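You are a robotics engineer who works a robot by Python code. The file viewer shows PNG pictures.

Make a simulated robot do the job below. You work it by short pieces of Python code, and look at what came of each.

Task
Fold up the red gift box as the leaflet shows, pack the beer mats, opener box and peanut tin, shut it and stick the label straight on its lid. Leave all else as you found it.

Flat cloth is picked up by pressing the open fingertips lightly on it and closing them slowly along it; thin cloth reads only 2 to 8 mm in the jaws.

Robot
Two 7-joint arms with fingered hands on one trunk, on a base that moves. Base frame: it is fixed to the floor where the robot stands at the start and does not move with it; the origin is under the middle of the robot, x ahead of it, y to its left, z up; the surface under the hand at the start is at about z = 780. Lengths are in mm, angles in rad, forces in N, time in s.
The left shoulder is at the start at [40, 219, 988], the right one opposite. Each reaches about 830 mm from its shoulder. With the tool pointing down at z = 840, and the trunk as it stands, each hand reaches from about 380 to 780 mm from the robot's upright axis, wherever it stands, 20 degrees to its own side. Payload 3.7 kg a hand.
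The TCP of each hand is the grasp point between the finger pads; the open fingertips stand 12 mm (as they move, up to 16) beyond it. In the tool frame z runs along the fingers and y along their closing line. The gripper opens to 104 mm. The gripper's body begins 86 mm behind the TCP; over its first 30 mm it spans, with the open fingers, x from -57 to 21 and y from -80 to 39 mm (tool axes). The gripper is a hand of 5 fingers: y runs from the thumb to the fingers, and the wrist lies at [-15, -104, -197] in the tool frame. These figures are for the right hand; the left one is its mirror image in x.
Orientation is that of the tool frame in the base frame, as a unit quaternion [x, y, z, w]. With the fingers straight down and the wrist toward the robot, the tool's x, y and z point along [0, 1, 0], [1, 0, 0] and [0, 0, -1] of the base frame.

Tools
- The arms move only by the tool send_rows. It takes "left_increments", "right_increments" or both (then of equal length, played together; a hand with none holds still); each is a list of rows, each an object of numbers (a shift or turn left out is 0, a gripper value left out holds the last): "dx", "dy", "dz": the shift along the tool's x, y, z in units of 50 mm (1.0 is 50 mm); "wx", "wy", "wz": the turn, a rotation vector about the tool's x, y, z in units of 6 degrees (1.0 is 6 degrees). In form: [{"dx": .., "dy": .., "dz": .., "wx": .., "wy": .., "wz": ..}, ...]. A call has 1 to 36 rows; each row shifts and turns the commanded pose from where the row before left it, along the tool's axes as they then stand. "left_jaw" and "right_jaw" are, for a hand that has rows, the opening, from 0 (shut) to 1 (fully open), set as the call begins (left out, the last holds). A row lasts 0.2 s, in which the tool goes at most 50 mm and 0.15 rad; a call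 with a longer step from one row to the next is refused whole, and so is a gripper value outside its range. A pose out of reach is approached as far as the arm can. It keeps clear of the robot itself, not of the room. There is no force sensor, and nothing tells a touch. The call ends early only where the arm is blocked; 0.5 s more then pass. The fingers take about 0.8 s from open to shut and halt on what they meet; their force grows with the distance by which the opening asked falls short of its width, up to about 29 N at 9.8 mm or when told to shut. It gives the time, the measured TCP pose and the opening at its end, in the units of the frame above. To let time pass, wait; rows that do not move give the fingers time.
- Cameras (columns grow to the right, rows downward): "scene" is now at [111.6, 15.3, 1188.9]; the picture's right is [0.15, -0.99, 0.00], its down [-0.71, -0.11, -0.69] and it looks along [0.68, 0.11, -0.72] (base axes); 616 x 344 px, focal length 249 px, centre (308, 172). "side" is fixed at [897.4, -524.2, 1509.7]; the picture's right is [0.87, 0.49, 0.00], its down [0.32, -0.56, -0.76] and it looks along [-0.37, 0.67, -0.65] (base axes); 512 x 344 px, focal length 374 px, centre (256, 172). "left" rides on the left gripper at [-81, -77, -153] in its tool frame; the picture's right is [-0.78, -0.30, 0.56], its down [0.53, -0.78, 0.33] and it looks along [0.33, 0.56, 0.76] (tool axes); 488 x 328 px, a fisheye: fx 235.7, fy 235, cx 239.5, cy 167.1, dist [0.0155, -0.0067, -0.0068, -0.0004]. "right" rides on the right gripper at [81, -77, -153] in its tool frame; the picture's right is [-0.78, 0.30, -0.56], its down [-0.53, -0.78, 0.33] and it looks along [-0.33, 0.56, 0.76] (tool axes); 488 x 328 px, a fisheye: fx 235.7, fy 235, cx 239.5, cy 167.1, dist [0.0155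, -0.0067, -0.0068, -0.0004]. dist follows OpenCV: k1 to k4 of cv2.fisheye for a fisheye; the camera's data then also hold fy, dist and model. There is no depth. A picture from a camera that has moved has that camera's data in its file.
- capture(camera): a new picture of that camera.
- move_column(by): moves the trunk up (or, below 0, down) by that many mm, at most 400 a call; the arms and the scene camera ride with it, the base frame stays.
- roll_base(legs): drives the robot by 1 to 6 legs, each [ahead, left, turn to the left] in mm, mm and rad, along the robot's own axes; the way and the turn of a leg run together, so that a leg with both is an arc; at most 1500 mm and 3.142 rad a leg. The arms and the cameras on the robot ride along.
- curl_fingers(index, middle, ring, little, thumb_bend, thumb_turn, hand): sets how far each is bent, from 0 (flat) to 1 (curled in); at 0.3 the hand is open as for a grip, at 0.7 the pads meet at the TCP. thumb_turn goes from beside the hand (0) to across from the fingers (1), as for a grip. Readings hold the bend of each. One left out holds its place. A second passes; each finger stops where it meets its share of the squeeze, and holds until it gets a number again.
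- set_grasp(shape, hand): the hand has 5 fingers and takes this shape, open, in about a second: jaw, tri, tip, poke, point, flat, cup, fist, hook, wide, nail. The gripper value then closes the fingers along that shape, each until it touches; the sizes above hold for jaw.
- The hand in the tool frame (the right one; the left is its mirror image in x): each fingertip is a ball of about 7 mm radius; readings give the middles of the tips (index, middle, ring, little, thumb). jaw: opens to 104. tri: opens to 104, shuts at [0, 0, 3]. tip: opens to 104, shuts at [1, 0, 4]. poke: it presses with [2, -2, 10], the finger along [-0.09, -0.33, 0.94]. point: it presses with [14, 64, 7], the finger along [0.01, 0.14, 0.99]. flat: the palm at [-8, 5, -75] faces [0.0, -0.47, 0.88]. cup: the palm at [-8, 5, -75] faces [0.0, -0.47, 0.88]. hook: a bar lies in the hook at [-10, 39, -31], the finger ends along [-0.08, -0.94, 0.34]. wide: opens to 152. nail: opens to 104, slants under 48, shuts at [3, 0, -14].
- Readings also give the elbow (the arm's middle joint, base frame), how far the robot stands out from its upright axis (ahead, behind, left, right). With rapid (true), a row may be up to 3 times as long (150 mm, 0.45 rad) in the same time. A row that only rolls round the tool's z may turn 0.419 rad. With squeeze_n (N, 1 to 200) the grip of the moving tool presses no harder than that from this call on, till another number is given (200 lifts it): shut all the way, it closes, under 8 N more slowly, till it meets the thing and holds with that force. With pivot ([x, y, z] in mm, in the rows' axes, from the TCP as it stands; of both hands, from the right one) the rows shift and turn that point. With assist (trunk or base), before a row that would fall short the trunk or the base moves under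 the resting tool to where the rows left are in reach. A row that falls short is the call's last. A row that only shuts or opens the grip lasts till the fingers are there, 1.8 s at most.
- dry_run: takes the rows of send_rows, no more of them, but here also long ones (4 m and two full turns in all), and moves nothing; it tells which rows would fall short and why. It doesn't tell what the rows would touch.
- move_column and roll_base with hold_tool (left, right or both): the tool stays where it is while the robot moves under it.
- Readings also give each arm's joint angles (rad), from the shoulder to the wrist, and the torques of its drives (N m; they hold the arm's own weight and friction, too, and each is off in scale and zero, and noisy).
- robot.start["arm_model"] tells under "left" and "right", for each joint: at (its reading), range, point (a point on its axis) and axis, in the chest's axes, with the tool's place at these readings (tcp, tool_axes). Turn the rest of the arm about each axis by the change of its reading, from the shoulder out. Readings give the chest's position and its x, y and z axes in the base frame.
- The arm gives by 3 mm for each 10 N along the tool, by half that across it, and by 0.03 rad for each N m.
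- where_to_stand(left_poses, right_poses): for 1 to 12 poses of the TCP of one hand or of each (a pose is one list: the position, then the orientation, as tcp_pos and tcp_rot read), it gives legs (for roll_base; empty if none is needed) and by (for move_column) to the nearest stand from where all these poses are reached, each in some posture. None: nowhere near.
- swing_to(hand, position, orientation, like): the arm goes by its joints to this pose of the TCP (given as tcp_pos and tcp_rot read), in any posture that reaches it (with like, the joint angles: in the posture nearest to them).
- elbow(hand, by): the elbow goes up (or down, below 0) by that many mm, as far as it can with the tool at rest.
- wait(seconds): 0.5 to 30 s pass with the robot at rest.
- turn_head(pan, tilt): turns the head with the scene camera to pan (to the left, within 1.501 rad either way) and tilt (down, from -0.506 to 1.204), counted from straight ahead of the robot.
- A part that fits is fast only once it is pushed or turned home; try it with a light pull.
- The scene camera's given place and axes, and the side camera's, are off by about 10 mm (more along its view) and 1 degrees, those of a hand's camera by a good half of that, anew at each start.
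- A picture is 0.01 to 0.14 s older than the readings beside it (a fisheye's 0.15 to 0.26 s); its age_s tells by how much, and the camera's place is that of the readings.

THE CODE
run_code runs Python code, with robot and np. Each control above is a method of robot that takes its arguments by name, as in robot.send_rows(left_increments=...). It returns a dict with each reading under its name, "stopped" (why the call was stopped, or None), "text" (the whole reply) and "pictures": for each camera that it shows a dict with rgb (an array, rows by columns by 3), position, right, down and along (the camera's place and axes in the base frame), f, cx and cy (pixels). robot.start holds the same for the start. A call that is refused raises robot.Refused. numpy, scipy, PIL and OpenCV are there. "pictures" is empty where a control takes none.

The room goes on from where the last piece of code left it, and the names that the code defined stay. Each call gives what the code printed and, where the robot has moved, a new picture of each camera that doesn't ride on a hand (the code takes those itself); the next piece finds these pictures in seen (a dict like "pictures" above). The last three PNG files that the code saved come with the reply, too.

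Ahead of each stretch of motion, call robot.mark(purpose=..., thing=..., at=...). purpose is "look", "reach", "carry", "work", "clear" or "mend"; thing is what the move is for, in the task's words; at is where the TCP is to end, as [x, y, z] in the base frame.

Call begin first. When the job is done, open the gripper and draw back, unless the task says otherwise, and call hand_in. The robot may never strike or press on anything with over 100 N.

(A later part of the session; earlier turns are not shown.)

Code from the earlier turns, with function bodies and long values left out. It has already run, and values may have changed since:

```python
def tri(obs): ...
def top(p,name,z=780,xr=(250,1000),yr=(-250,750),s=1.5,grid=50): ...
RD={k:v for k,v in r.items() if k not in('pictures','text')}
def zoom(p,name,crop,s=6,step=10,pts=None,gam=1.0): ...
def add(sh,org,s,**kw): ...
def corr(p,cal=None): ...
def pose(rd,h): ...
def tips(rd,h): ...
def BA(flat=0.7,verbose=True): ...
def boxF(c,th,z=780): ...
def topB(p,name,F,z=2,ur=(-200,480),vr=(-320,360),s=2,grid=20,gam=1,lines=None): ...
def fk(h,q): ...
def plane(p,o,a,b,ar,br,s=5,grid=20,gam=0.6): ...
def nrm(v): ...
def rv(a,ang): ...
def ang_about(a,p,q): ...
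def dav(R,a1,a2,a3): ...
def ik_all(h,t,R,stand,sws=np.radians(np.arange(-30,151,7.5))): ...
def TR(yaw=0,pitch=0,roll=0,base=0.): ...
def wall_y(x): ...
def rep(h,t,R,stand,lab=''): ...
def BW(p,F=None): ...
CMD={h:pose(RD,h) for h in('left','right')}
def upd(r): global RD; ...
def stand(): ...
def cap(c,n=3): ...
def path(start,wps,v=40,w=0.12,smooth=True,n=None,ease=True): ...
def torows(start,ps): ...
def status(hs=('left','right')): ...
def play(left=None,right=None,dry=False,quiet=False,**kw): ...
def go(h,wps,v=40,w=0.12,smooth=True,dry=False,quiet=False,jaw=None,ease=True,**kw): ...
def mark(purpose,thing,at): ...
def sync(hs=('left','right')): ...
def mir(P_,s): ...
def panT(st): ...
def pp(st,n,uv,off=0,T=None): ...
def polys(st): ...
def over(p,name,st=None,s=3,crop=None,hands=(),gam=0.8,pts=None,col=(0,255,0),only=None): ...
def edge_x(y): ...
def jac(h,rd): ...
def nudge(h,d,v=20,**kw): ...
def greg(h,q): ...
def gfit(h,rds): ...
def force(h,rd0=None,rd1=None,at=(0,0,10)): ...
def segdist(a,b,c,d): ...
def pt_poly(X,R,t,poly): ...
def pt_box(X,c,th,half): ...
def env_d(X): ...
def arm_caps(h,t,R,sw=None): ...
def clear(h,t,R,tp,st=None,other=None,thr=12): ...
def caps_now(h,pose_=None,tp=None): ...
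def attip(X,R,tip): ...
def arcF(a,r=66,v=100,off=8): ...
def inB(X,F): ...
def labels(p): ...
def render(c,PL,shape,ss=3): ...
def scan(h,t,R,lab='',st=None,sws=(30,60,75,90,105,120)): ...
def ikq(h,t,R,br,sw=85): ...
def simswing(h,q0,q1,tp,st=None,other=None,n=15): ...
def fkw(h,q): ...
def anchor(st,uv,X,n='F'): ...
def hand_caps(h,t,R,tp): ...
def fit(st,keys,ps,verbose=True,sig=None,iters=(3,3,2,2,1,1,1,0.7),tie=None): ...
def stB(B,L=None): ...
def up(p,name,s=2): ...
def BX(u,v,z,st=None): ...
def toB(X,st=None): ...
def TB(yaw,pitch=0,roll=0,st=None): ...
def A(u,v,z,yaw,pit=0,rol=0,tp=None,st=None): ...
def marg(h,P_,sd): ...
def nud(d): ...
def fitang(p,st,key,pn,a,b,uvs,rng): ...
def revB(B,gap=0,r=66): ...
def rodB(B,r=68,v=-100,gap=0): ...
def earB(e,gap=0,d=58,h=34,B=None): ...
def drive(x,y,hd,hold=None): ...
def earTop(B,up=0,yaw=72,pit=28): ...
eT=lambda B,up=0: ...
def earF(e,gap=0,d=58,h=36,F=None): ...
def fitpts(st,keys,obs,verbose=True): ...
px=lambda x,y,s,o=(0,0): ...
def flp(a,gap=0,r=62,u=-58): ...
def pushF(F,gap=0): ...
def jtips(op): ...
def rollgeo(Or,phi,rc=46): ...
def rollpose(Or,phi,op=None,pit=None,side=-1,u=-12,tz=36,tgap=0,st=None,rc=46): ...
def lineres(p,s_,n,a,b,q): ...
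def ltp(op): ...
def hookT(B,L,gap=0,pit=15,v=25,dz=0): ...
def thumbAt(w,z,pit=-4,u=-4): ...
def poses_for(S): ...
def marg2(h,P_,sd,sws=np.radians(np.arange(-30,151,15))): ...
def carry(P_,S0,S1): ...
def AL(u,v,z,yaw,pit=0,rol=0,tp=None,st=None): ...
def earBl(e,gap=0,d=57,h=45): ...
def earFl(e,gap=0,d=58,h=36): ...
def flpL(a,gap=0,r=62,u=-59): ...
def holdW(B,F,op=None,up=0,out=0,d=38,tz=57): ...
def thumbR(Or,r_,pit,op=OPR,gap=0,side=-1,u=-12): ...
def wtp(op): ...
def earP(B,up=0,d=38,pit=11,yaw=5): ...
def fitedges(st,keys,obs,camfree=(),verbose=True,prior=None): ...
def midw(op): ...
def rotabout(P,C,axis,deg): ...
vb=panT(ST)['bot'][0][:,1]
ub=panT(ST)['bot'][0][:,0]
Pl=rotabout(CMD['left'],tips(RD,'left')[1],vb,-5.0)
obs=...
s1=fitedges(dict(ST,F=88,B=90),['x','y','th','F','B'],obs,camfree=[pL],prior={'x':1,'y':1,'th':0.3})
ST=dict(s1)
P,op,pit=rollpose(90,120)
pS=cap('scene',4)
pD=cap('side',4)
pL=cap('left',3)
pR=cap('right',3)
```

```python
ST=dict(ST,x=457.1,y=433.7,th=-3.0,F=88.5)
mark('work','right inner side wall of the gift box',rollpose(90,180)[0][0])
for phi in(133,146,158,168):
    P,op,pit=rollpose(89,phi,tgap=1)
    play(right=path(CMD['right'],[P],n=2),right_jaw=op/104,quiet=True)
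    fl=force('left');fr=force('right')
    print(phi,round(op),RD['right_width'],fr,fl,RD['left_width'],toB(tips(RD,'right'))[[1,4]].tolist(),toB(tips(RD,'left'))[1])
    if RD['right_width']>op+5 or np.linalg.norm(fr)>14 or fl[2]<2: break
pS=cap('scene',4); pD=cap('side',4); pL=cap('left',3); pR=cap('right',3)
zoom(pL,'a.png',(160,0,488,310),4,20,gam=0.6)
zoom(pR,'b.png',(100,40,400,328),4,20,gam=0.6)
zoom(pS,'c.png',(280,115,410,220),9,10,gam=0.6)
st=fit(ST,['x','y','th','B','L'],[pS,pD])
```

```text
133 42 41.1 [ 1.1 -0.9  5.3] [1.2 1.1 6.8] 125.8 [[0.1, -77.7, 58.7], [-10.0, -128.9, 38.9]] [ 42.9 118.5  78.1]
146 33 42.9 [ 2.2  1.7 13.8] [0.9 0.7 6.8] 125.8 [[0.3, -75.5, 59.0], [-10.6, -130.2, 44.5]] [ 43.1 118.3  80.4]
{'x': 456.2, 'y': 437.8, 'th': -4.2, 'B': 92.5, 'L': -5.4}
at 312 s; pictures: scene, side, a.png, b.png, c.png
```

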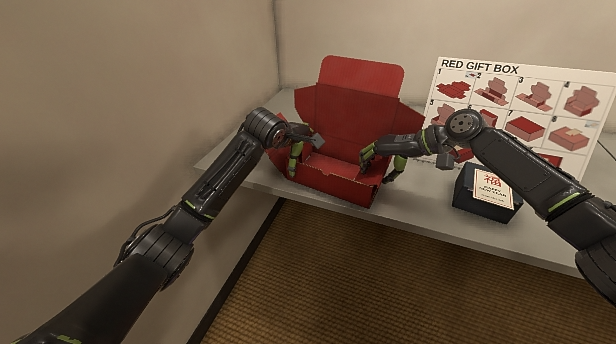

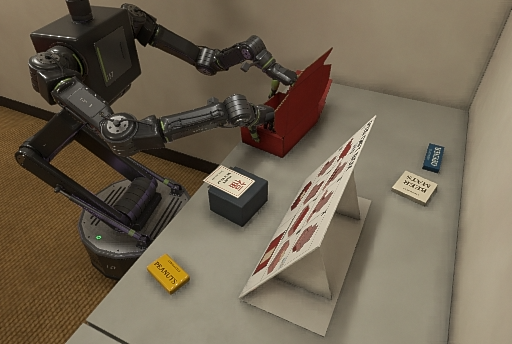

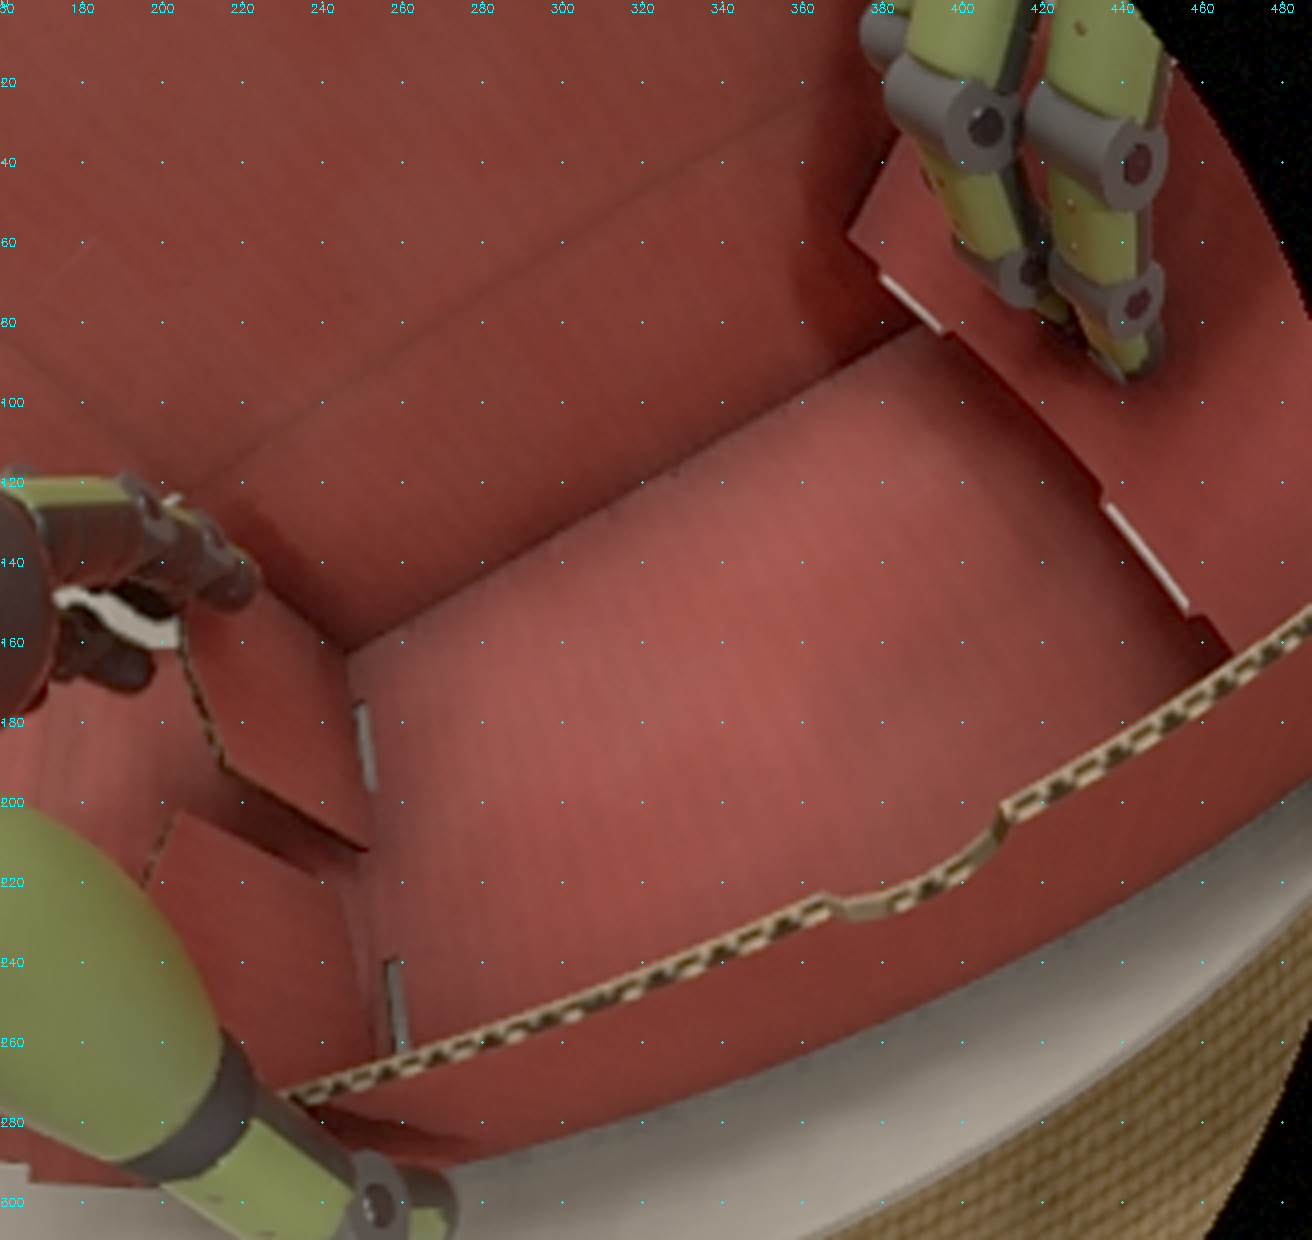

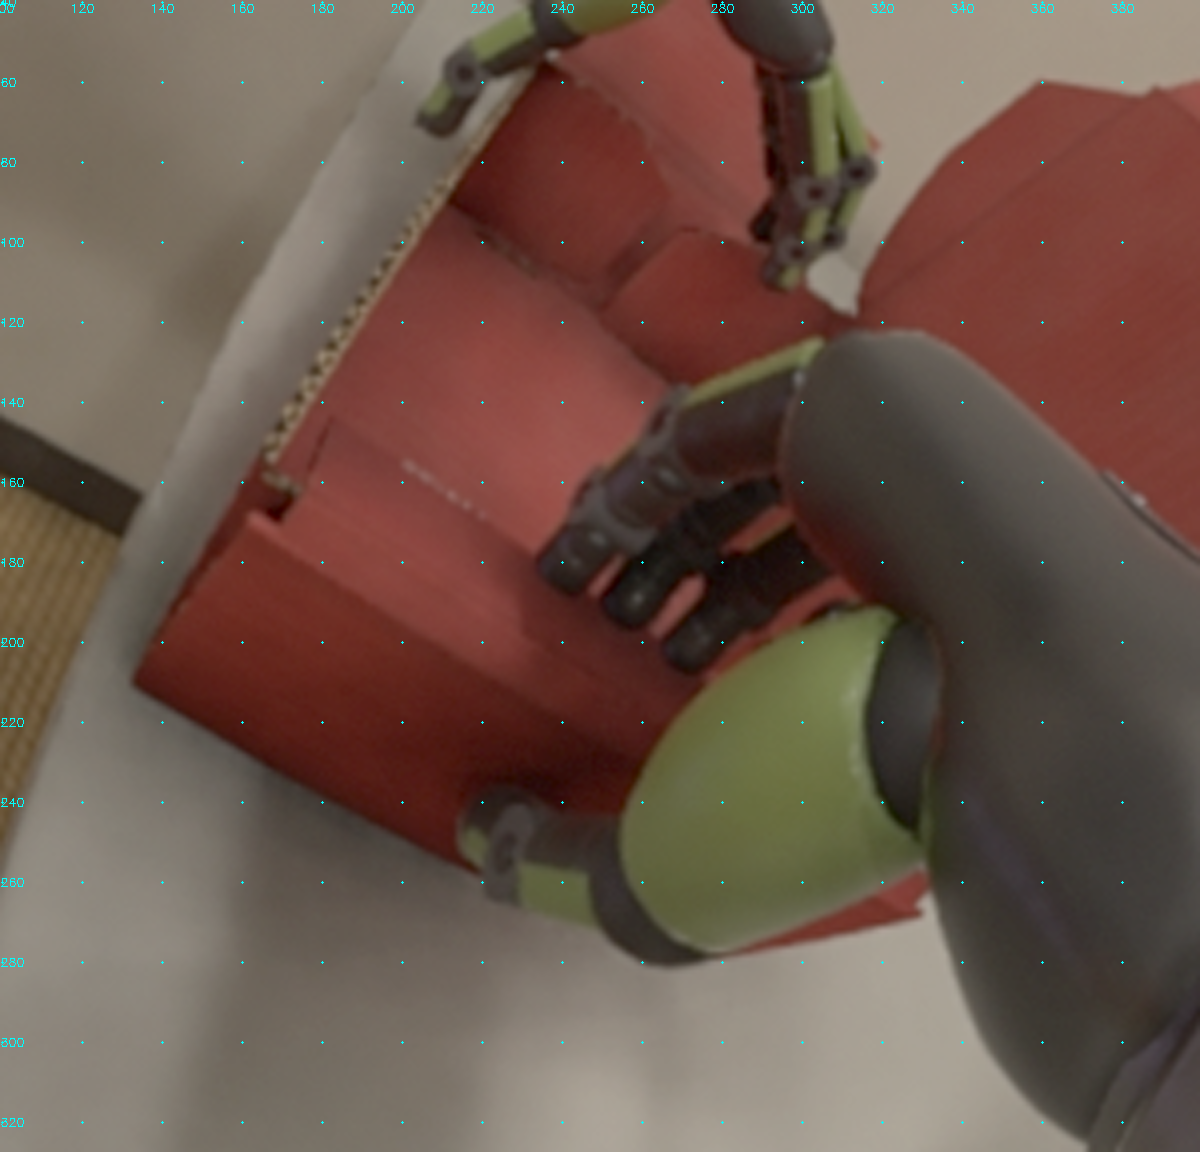

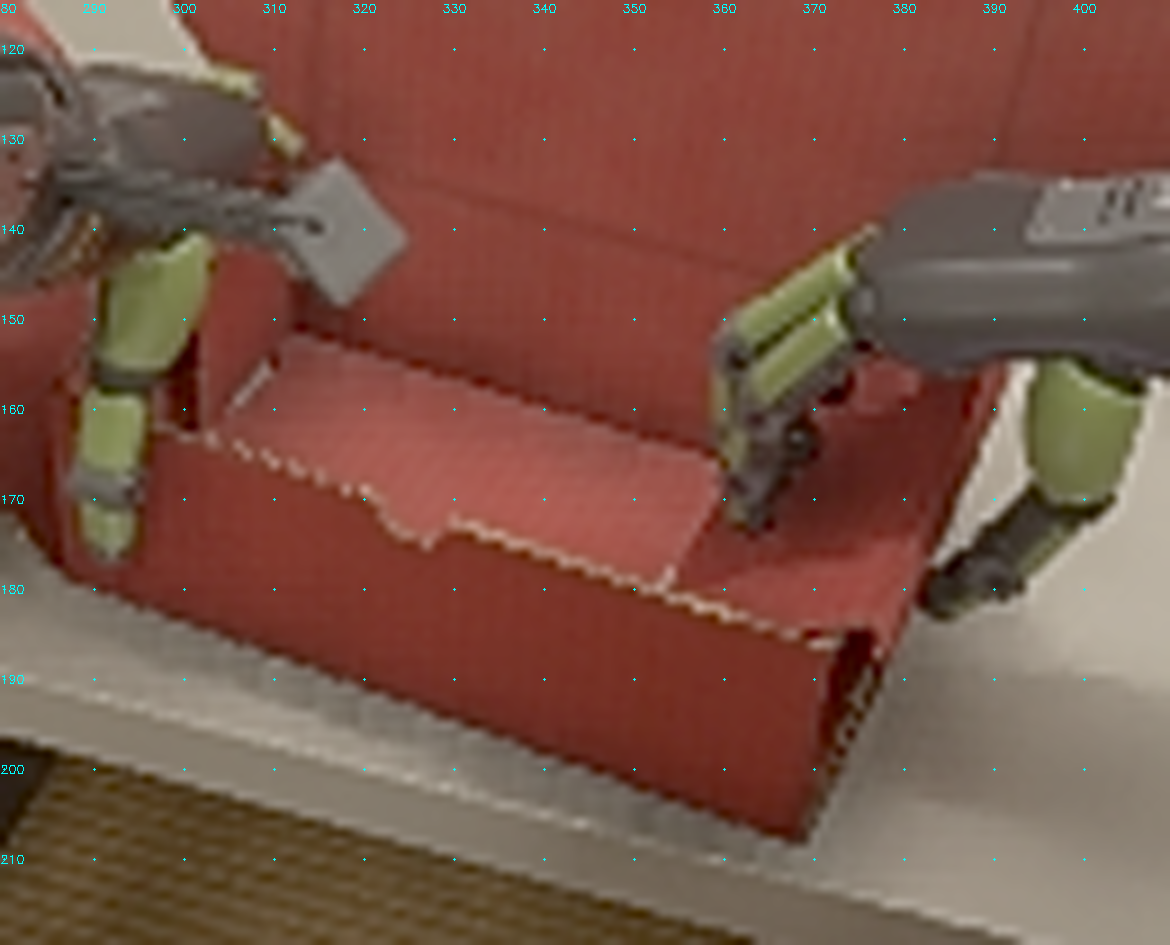

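```python
ST=dict(ST,x=456.0,y=435.9,th=-4.0)
Pa,opa,pa=rollpose(84,108,u=0,tz=52,tgap=5.5,rc=42);Pb,opb,pb=rollpose(90,108,u=0,tz=54,tgap=-0.5,rc=42)
print(opa,pa,opb,pb,toB(Pa[0]+jtips(opa)@Pa[1].T).tolist(),toB(Pb[0]+jtips(opa)@Pb[1].T).tolist())
mark('mend','right side wall of the gift box',Pb[0])
play(right=path(CMD['right'],[Pa],n=3),left=path(CMD['left'],[(CMD['left'][0]+[0,0,-4],CMD['left'][1])],n=3),right_jaw=opa/104,quiet=True)
print(RD['right_width'],force('right'),force('left'),toB(tips(RD,'right'))[[1,4]].tolist(),toB(tips(RD,'left'))[1])
if force('left')[2]>6:
    play(right=path(CMD['right'],[Pb],n=3),quiet=True)
    print(RD['right_width'],force('right'),force('left'),toB(tips(RD,'right'))[[1,4]].tolist(),toB(tips(RD,'left'))[1])
pS=cap('scene',4); pD=cap('side',4); pL=cap('left',3); pR=cap('right',3)
zoom(pL,'a.png',(160,0,488,310),4,20,gam=0.6)
zoom(pR,'b.png',(100,40,400,328),4,20,gam=0.6)
zoom(pS,'c.png',(280,115,410,220),9,10,gam=0.6)
st=fit(ST,['x','y','th','B','L'],[pS,pD])
```

```text
45.3875824443804 28.350042679450407 44.62679494195255 21.798233464932114 [[-6.0, -81.4, 81.1], [11.0, -81.2, 80.7], [27.4, -82.2, 84.6], [42.5, -89.6, 97.7], [-0.0, -134.9, 53.0]] [[-6.0, -72.7, 76.7], [11.0, -72.6, 76.3], [27.4, -73.2, 80.3], [42.5, -79.0, 94.2], [-0.0, -129.1, 54.9]]
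44.1 [-0.1 -0.7 -0.6] [-0.5  0.8 10. ] [[9.9, -85.4, 80.7], [-1.1, -136.1, 52.5]] [ 42.2 114.9  79.9]
45.0 [-0.6 -2.8 -0.8] [1.2 1.2 8.8] [[11.6, -77.0, 76.3], [0.2, -132.1, 53.4]] [ 43.1 116.   79.5]
{'x': 457.3, 'y': 440.3, 'th': -4.4, 'B': 91.2, 'L': -2.0}
at 314 s; pictures: scene, side, a.png, b.png, c.png
```

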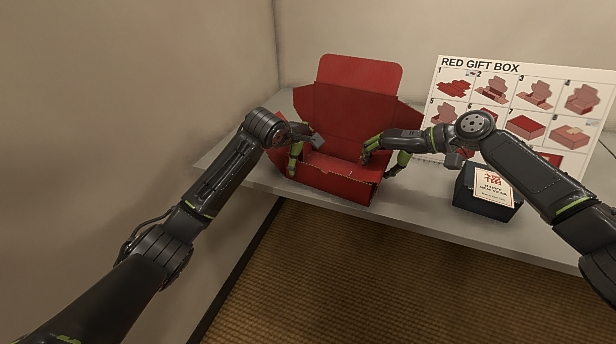

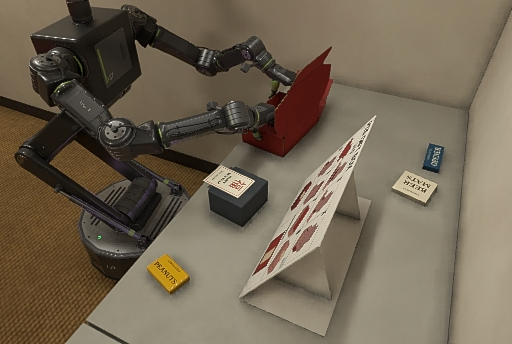

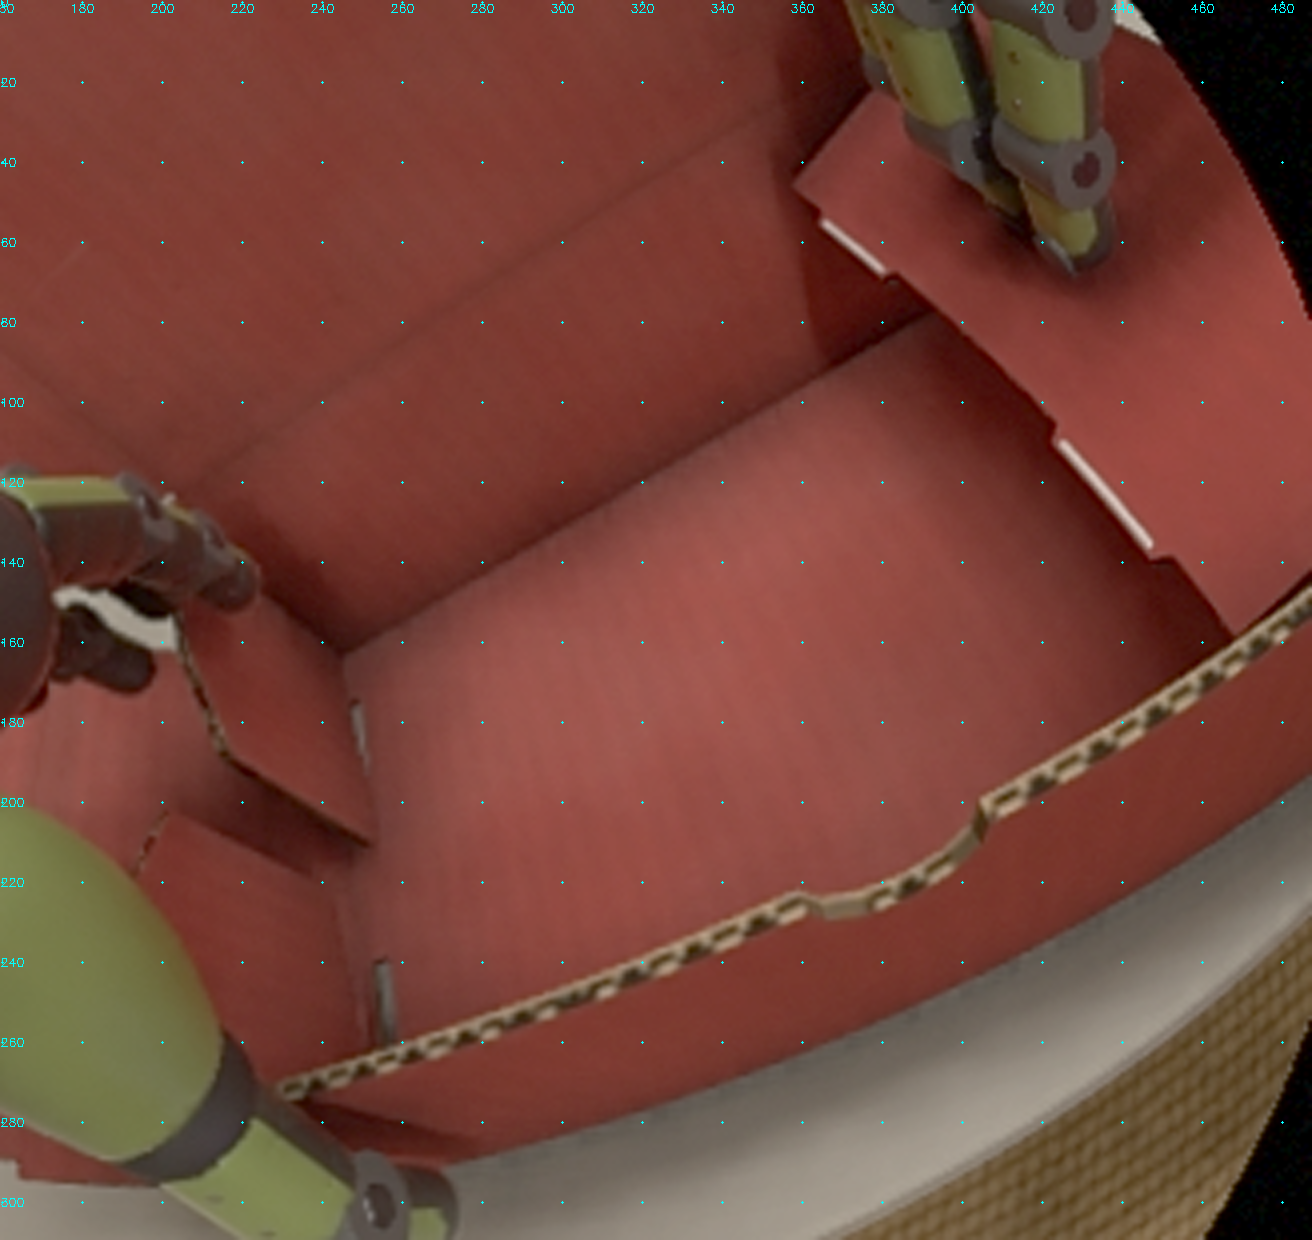

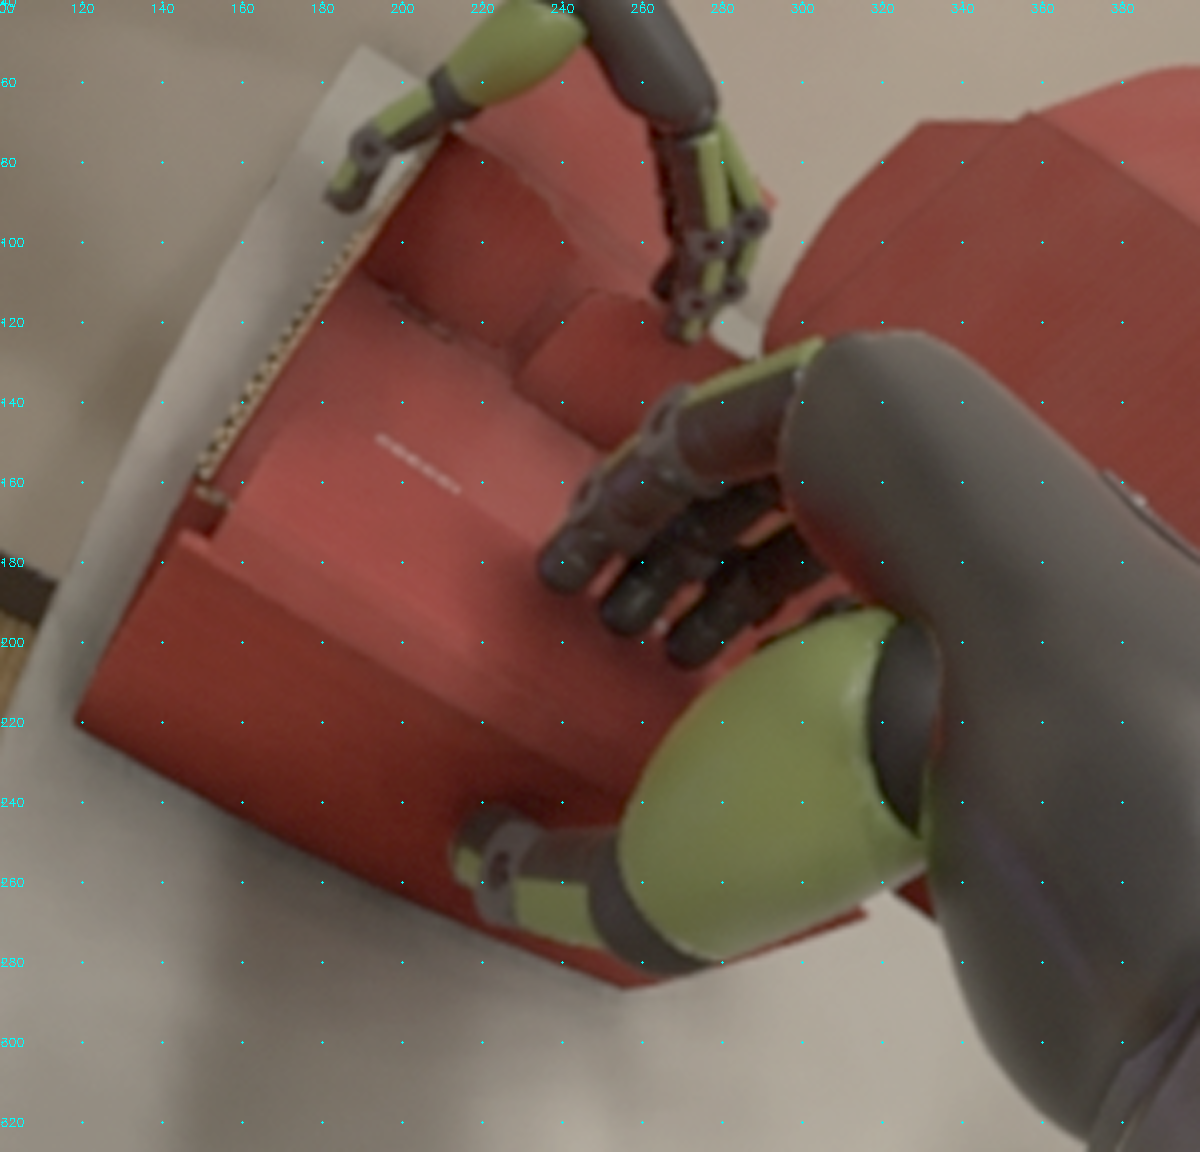

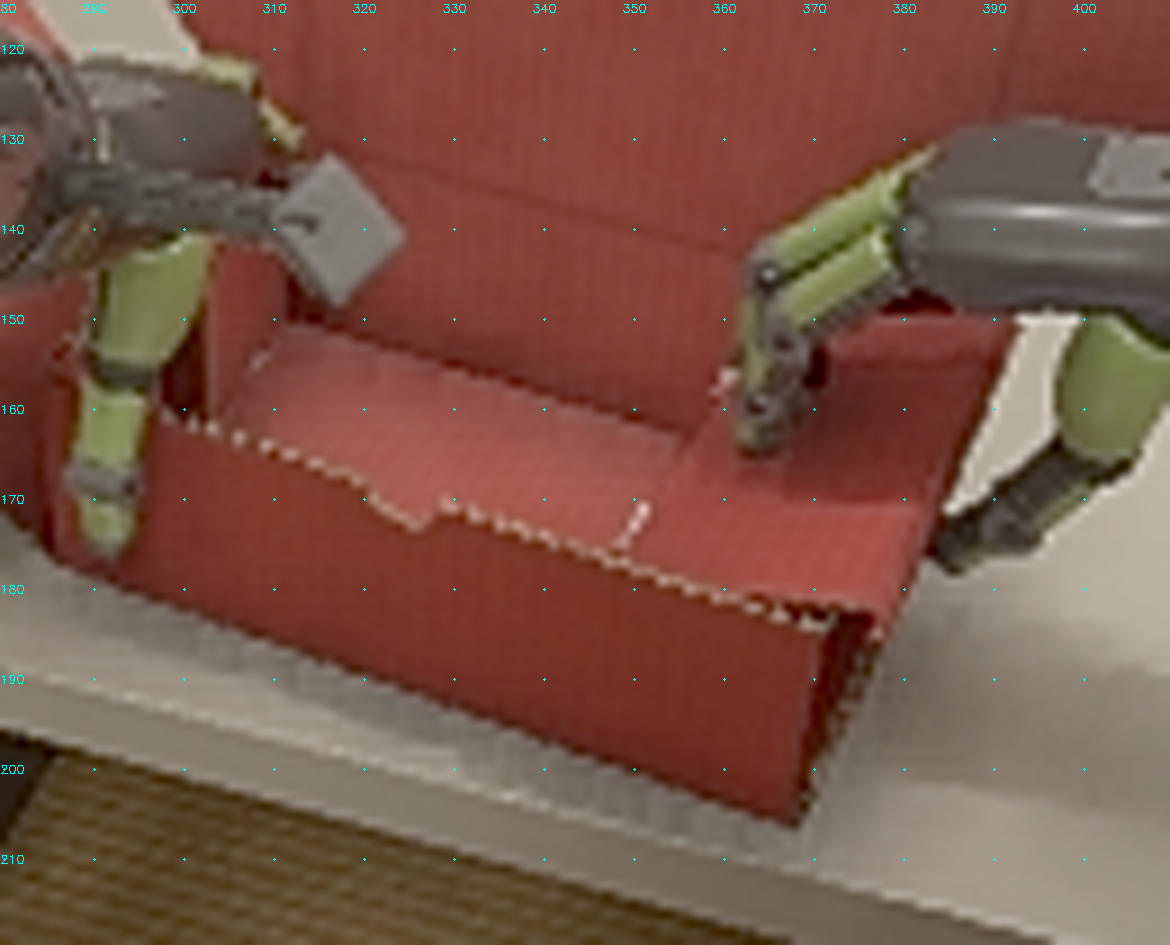

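```python
pD=cap('side',8);pS=cap('scene',8);pR=cap('right',6)
ST=dict(ST,x=457.1,y=438.4,th=-4.2)
obs=[(pR,'Or',(-76.5,-120.3),None,-1.3,(118.3,219.7)),(pR,'Or',(-76.5,-198),None,-1.3,(144.5,173)),(pR,'Or',(76.5,-120.3),None,-1.3,(256.5,286.7)),(pR,'Or',(76.5,-198),None,-1.3,(316.5,268)),
(pR,'F',(-153,-117),None,0,(149.5,159.5)),(pR,'F',(-153,117),None,0,(211.5,72)),(pR,'Ir',(-25,-282),None,0,(214.5,162.5)),(pR,'Ir',(-56,-282),None,0,(193.5,148.5)),
(pL,'Ir',(71,-279),None,0,(358,46)),(pL,'Ir',(25,-282),None,0,(381,68.5)),(pL,'Ir',(-25,-282),None,0,(424,109.5)),(pL,'Ir',(56,-282),None,0,(364.5,54)),(pL,'Ir',(-56,-282),None,0,(447,136)),
(pL,'F',(-153,-117),(-153,117),0,[(234,271.5),(300,248),(358,225.5),(410,200),(450,175),(486,150)]),
(pL,'bot',(-77.5,-117),(-77.5,117),-1,[(280,289),(360,262.5),(440,222),(486,191)]),
(pL,'bot',(75.2,-117),(75.2,117),1.3,[(256,157),(320,119),(385,82)]),(pL,'bot',(75.2,115.7),None,1.3,(245,163)),(pL,'bot',(-25,114.5),None,1.3,(255,239.5)),
(pL,'B',(153,-117),(153,117),1.3,[(218,112.5),(300,58),(350,28)]),
(pS,'F',(-153,-117),(-153,117),0,[(300,161.5),(318,167.7),(331,171),(355,178.7),(370,184.3)]),
(pS,'bot',(-77.5,-117),(-77.5,117),-1,[(290,178.7),(330,193),(365,205.7)]),(pS,'Or',(-76.5,-198),None,0,(377,185.3)),(pS,'Or',(76.5,-198),None,0,(392.3,150))]
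s1=fitedges(dict(ST,Or=85,Sr=50,Ir=62),['x','y','th','F','B','Or','Ir','Sr'],obs,camfree=[pL,pR],prior={'Sr':10})
print(toB(tips(RD,'right'),s1).tolist())
zoom(pD,'a.png',(240,100,310,165),14,5,gam=0.6)
over(pD,'b.png',s1,14,(240,100,310,165),gam=0.6,only=['B','Or','eBr','Dr','Sr','Ir'])
zoom(pR,'c.png',(110,135,200,230),11,10,gam=0.6)
```

```text
{'x': 459.4, 'y': 439.7, 'th': -4.3, 'F': 86.9, 'B': 89.7, 'Or': 82.8, 'Ir': 76.4, 'Sr': 38.8} [-0.4 -0.  -0.8 -0.7  4.1 -0.6  0.9  0.3  0.4  5.3 -3.6 -3.2] res [ 0.7  1.   1.6  1.8 -0.3  0.  -1.3 -0.1 -0.9 -1.3  0.8 -0.8  2.8  1.6
 -3.4 -2.5 -0.4 -0.2  1.1  1.  -3.  -3.2 -1.1  0.1  3.4  4.  -0.4  1.1
 -0.5 -1.   0.  -0.4 -0.5 -0.7  0.5  0.5 -0.   0.5 -0.3  0.3  0.2  0.2
 -0.7  0.7 -0.3 -0.4 -0.  -0.3  0.6  0.7  0.1  0.1  0.3  0.3 -0.3 -0.3
  0.6  0.6 -1.1 -0.6 -0.  -1.1 -0.2  1.4 -0.2  1.3  0.4  0.6  1.8 -1.2
 -1.1]
[[-7.6, -79.4, 75.0], [8.9, -81.0, 76.2], [24.5, -81.9, 78.0], [39.7, -85.7, 89.4], [-2.3, -136.1, 53.4]]
at 314 s; pictures: a.png, b.png, c.png
```

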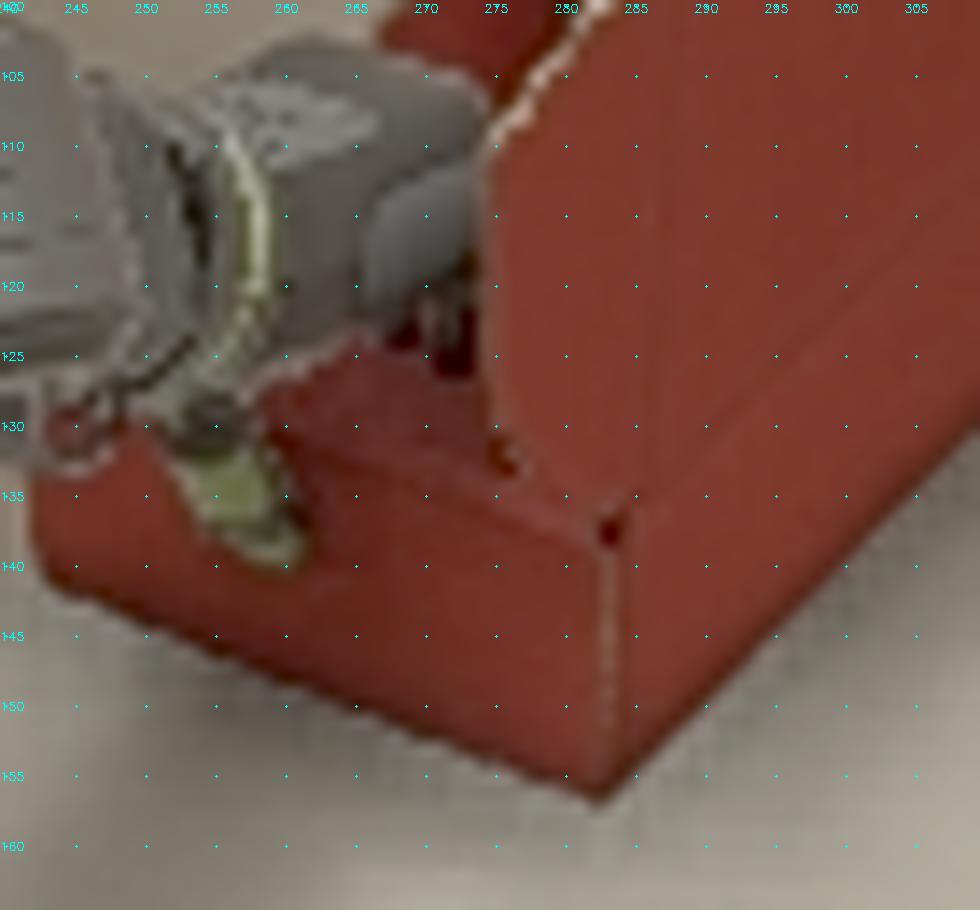

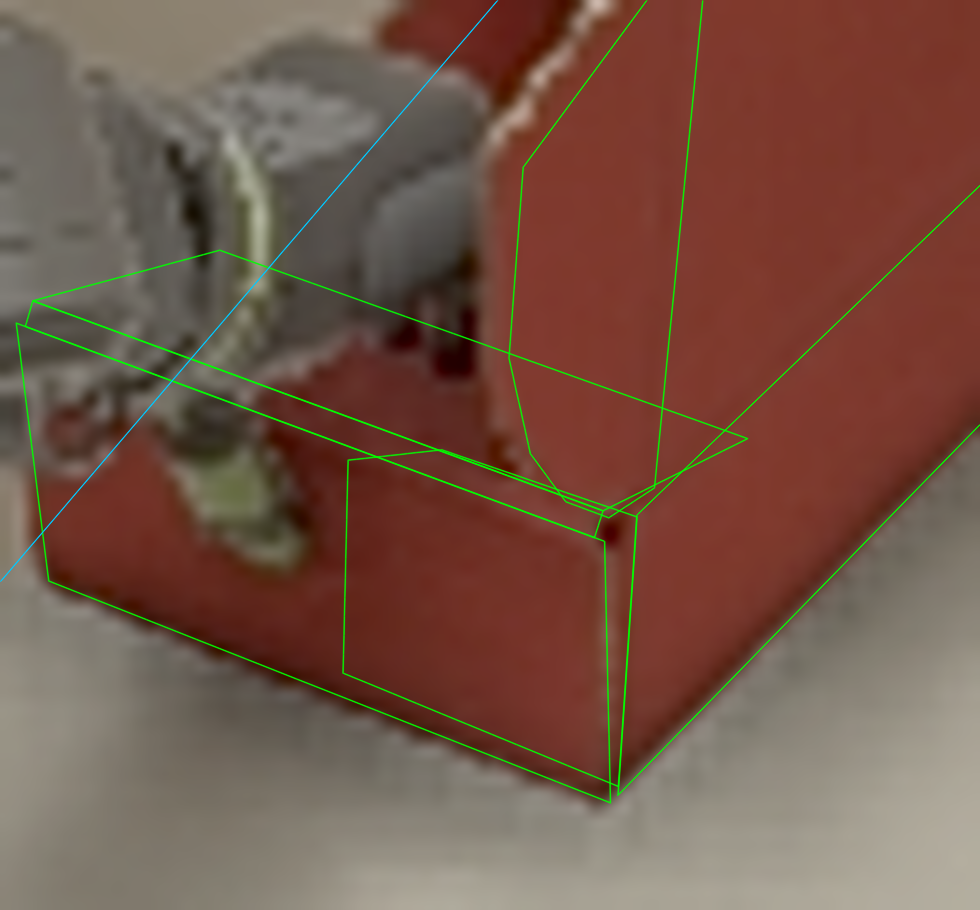

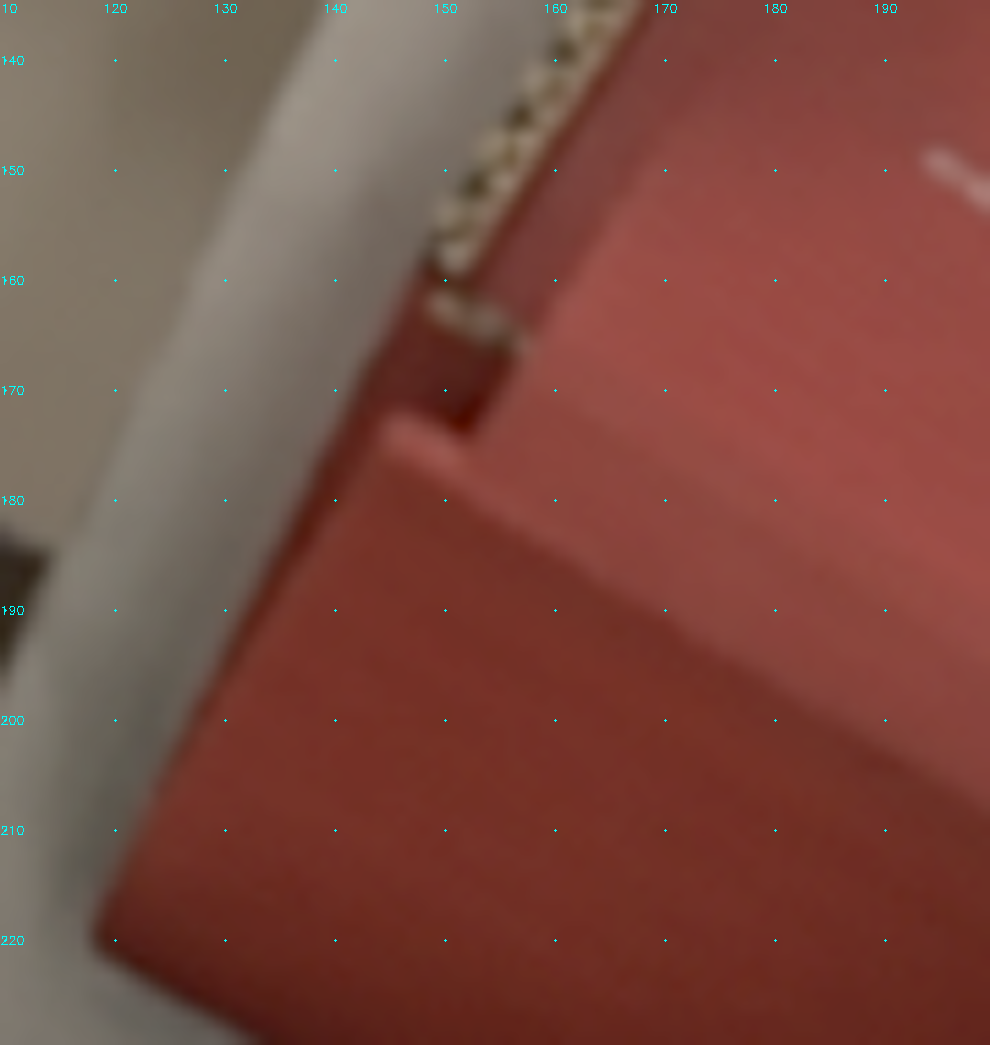

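```python
ST=dict(s1,x=458.3,y=439.0,th=-4.3)
def twopt(T_,F_,side=-1,u=0,st=None,mir=False):
    d=np.array(F_,float)-np.array(T_,float);op=np.hypot(*d)-15;pit=np.degrees(np.arctan2(d[1],-d[0]))
    R=TB(-90*side,pit,0,st);jt=jtips(op)[1]*[0,1,1]
    return attip(BX(u,side*F_[0],F_[1],st),R,jt),op,pit
Pa,opa,pa=twopt((143,68),(91,80));Pb,opb,pb=twopt((127,70),(75,73.5))
print(opa,pa,opb,pb);rep('right',*Pa,stand());rep('right',*Pb,stand())
mark('work','right side wall of the gift box',Pb[0])
play(right=path(CMD['right'],[Pa],n=3),left=path(CMD['left'],[(CMD['left'][0]+[0,0.5,-2],CMD['left'][1])],n=3),right_jaw=opa/104,quiet=True)
print(RD['right_width'],force('right'),force('left'),toB(tips(RD,'right'))[[1,4]].tolist(),toB(tips(RD,'left'))[1])
if force('left')[2]>6:
    play(right=path(CMD['right'],[Pb],n=4),quiet=True)
    print(RD['right_width'],force('right'),force('left'),toB(tips(RD,'right'))[[1,4]].tolist(),toB(tips(RD,'left'))[1])
pS=cap('scene',4); pD=cap('side',4); pL=cap('left',3); pR=cap('right',3)
zoom(pL,'a.png',(160,0,488,310),4,20,gam=0.6)
zoom(pR,'b.png',(100,40,400,328),4,20,gam=0.6)
zoom(pS,'c.png',(280,115,410,220),9,10,gam=0.6)
st=fit(ST,['x','y','th','B','L'],[pS,pD])
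```

```text
38.36665625650534 12.994616791916505 37.11765535785354 3.850638823910754
           r wristloc [ 588. -211.   -6.] d=550  sw -30..112 best 75 m=0.86 q=[ 1.4  0.5 -1.3  1.   2.  -1.1 -0.8] 
           r wristloc [ 602. -168.   13.] d=566  sw -30..128 best 90 m=0.74 q=[ 1.6  0.3 -1.6  0.9  2.1 -1.1 -0.8] 
31.5 [-0.2 -1.1  0.9] [ 0.5 -0.1 10.5] [[12.3, -93.7, 78.6], [1.6, -140.5, 68.9]] [ 41.2 112.3  79.8]
41.6 [-1.4 -4.9  1.3] [1.7 1.2 9.8] [[14.0, -77.0, 72.1], [1.9, -135.0, 68.6]] [ 43.  113.2  79.9]
{'x': 459.4, 'y': 442.2, 'th': -4.3, 'B': 91.5, 'L': -2.4}
at 317 s; pictures: scene, side, a.png, b.png, c.png
```

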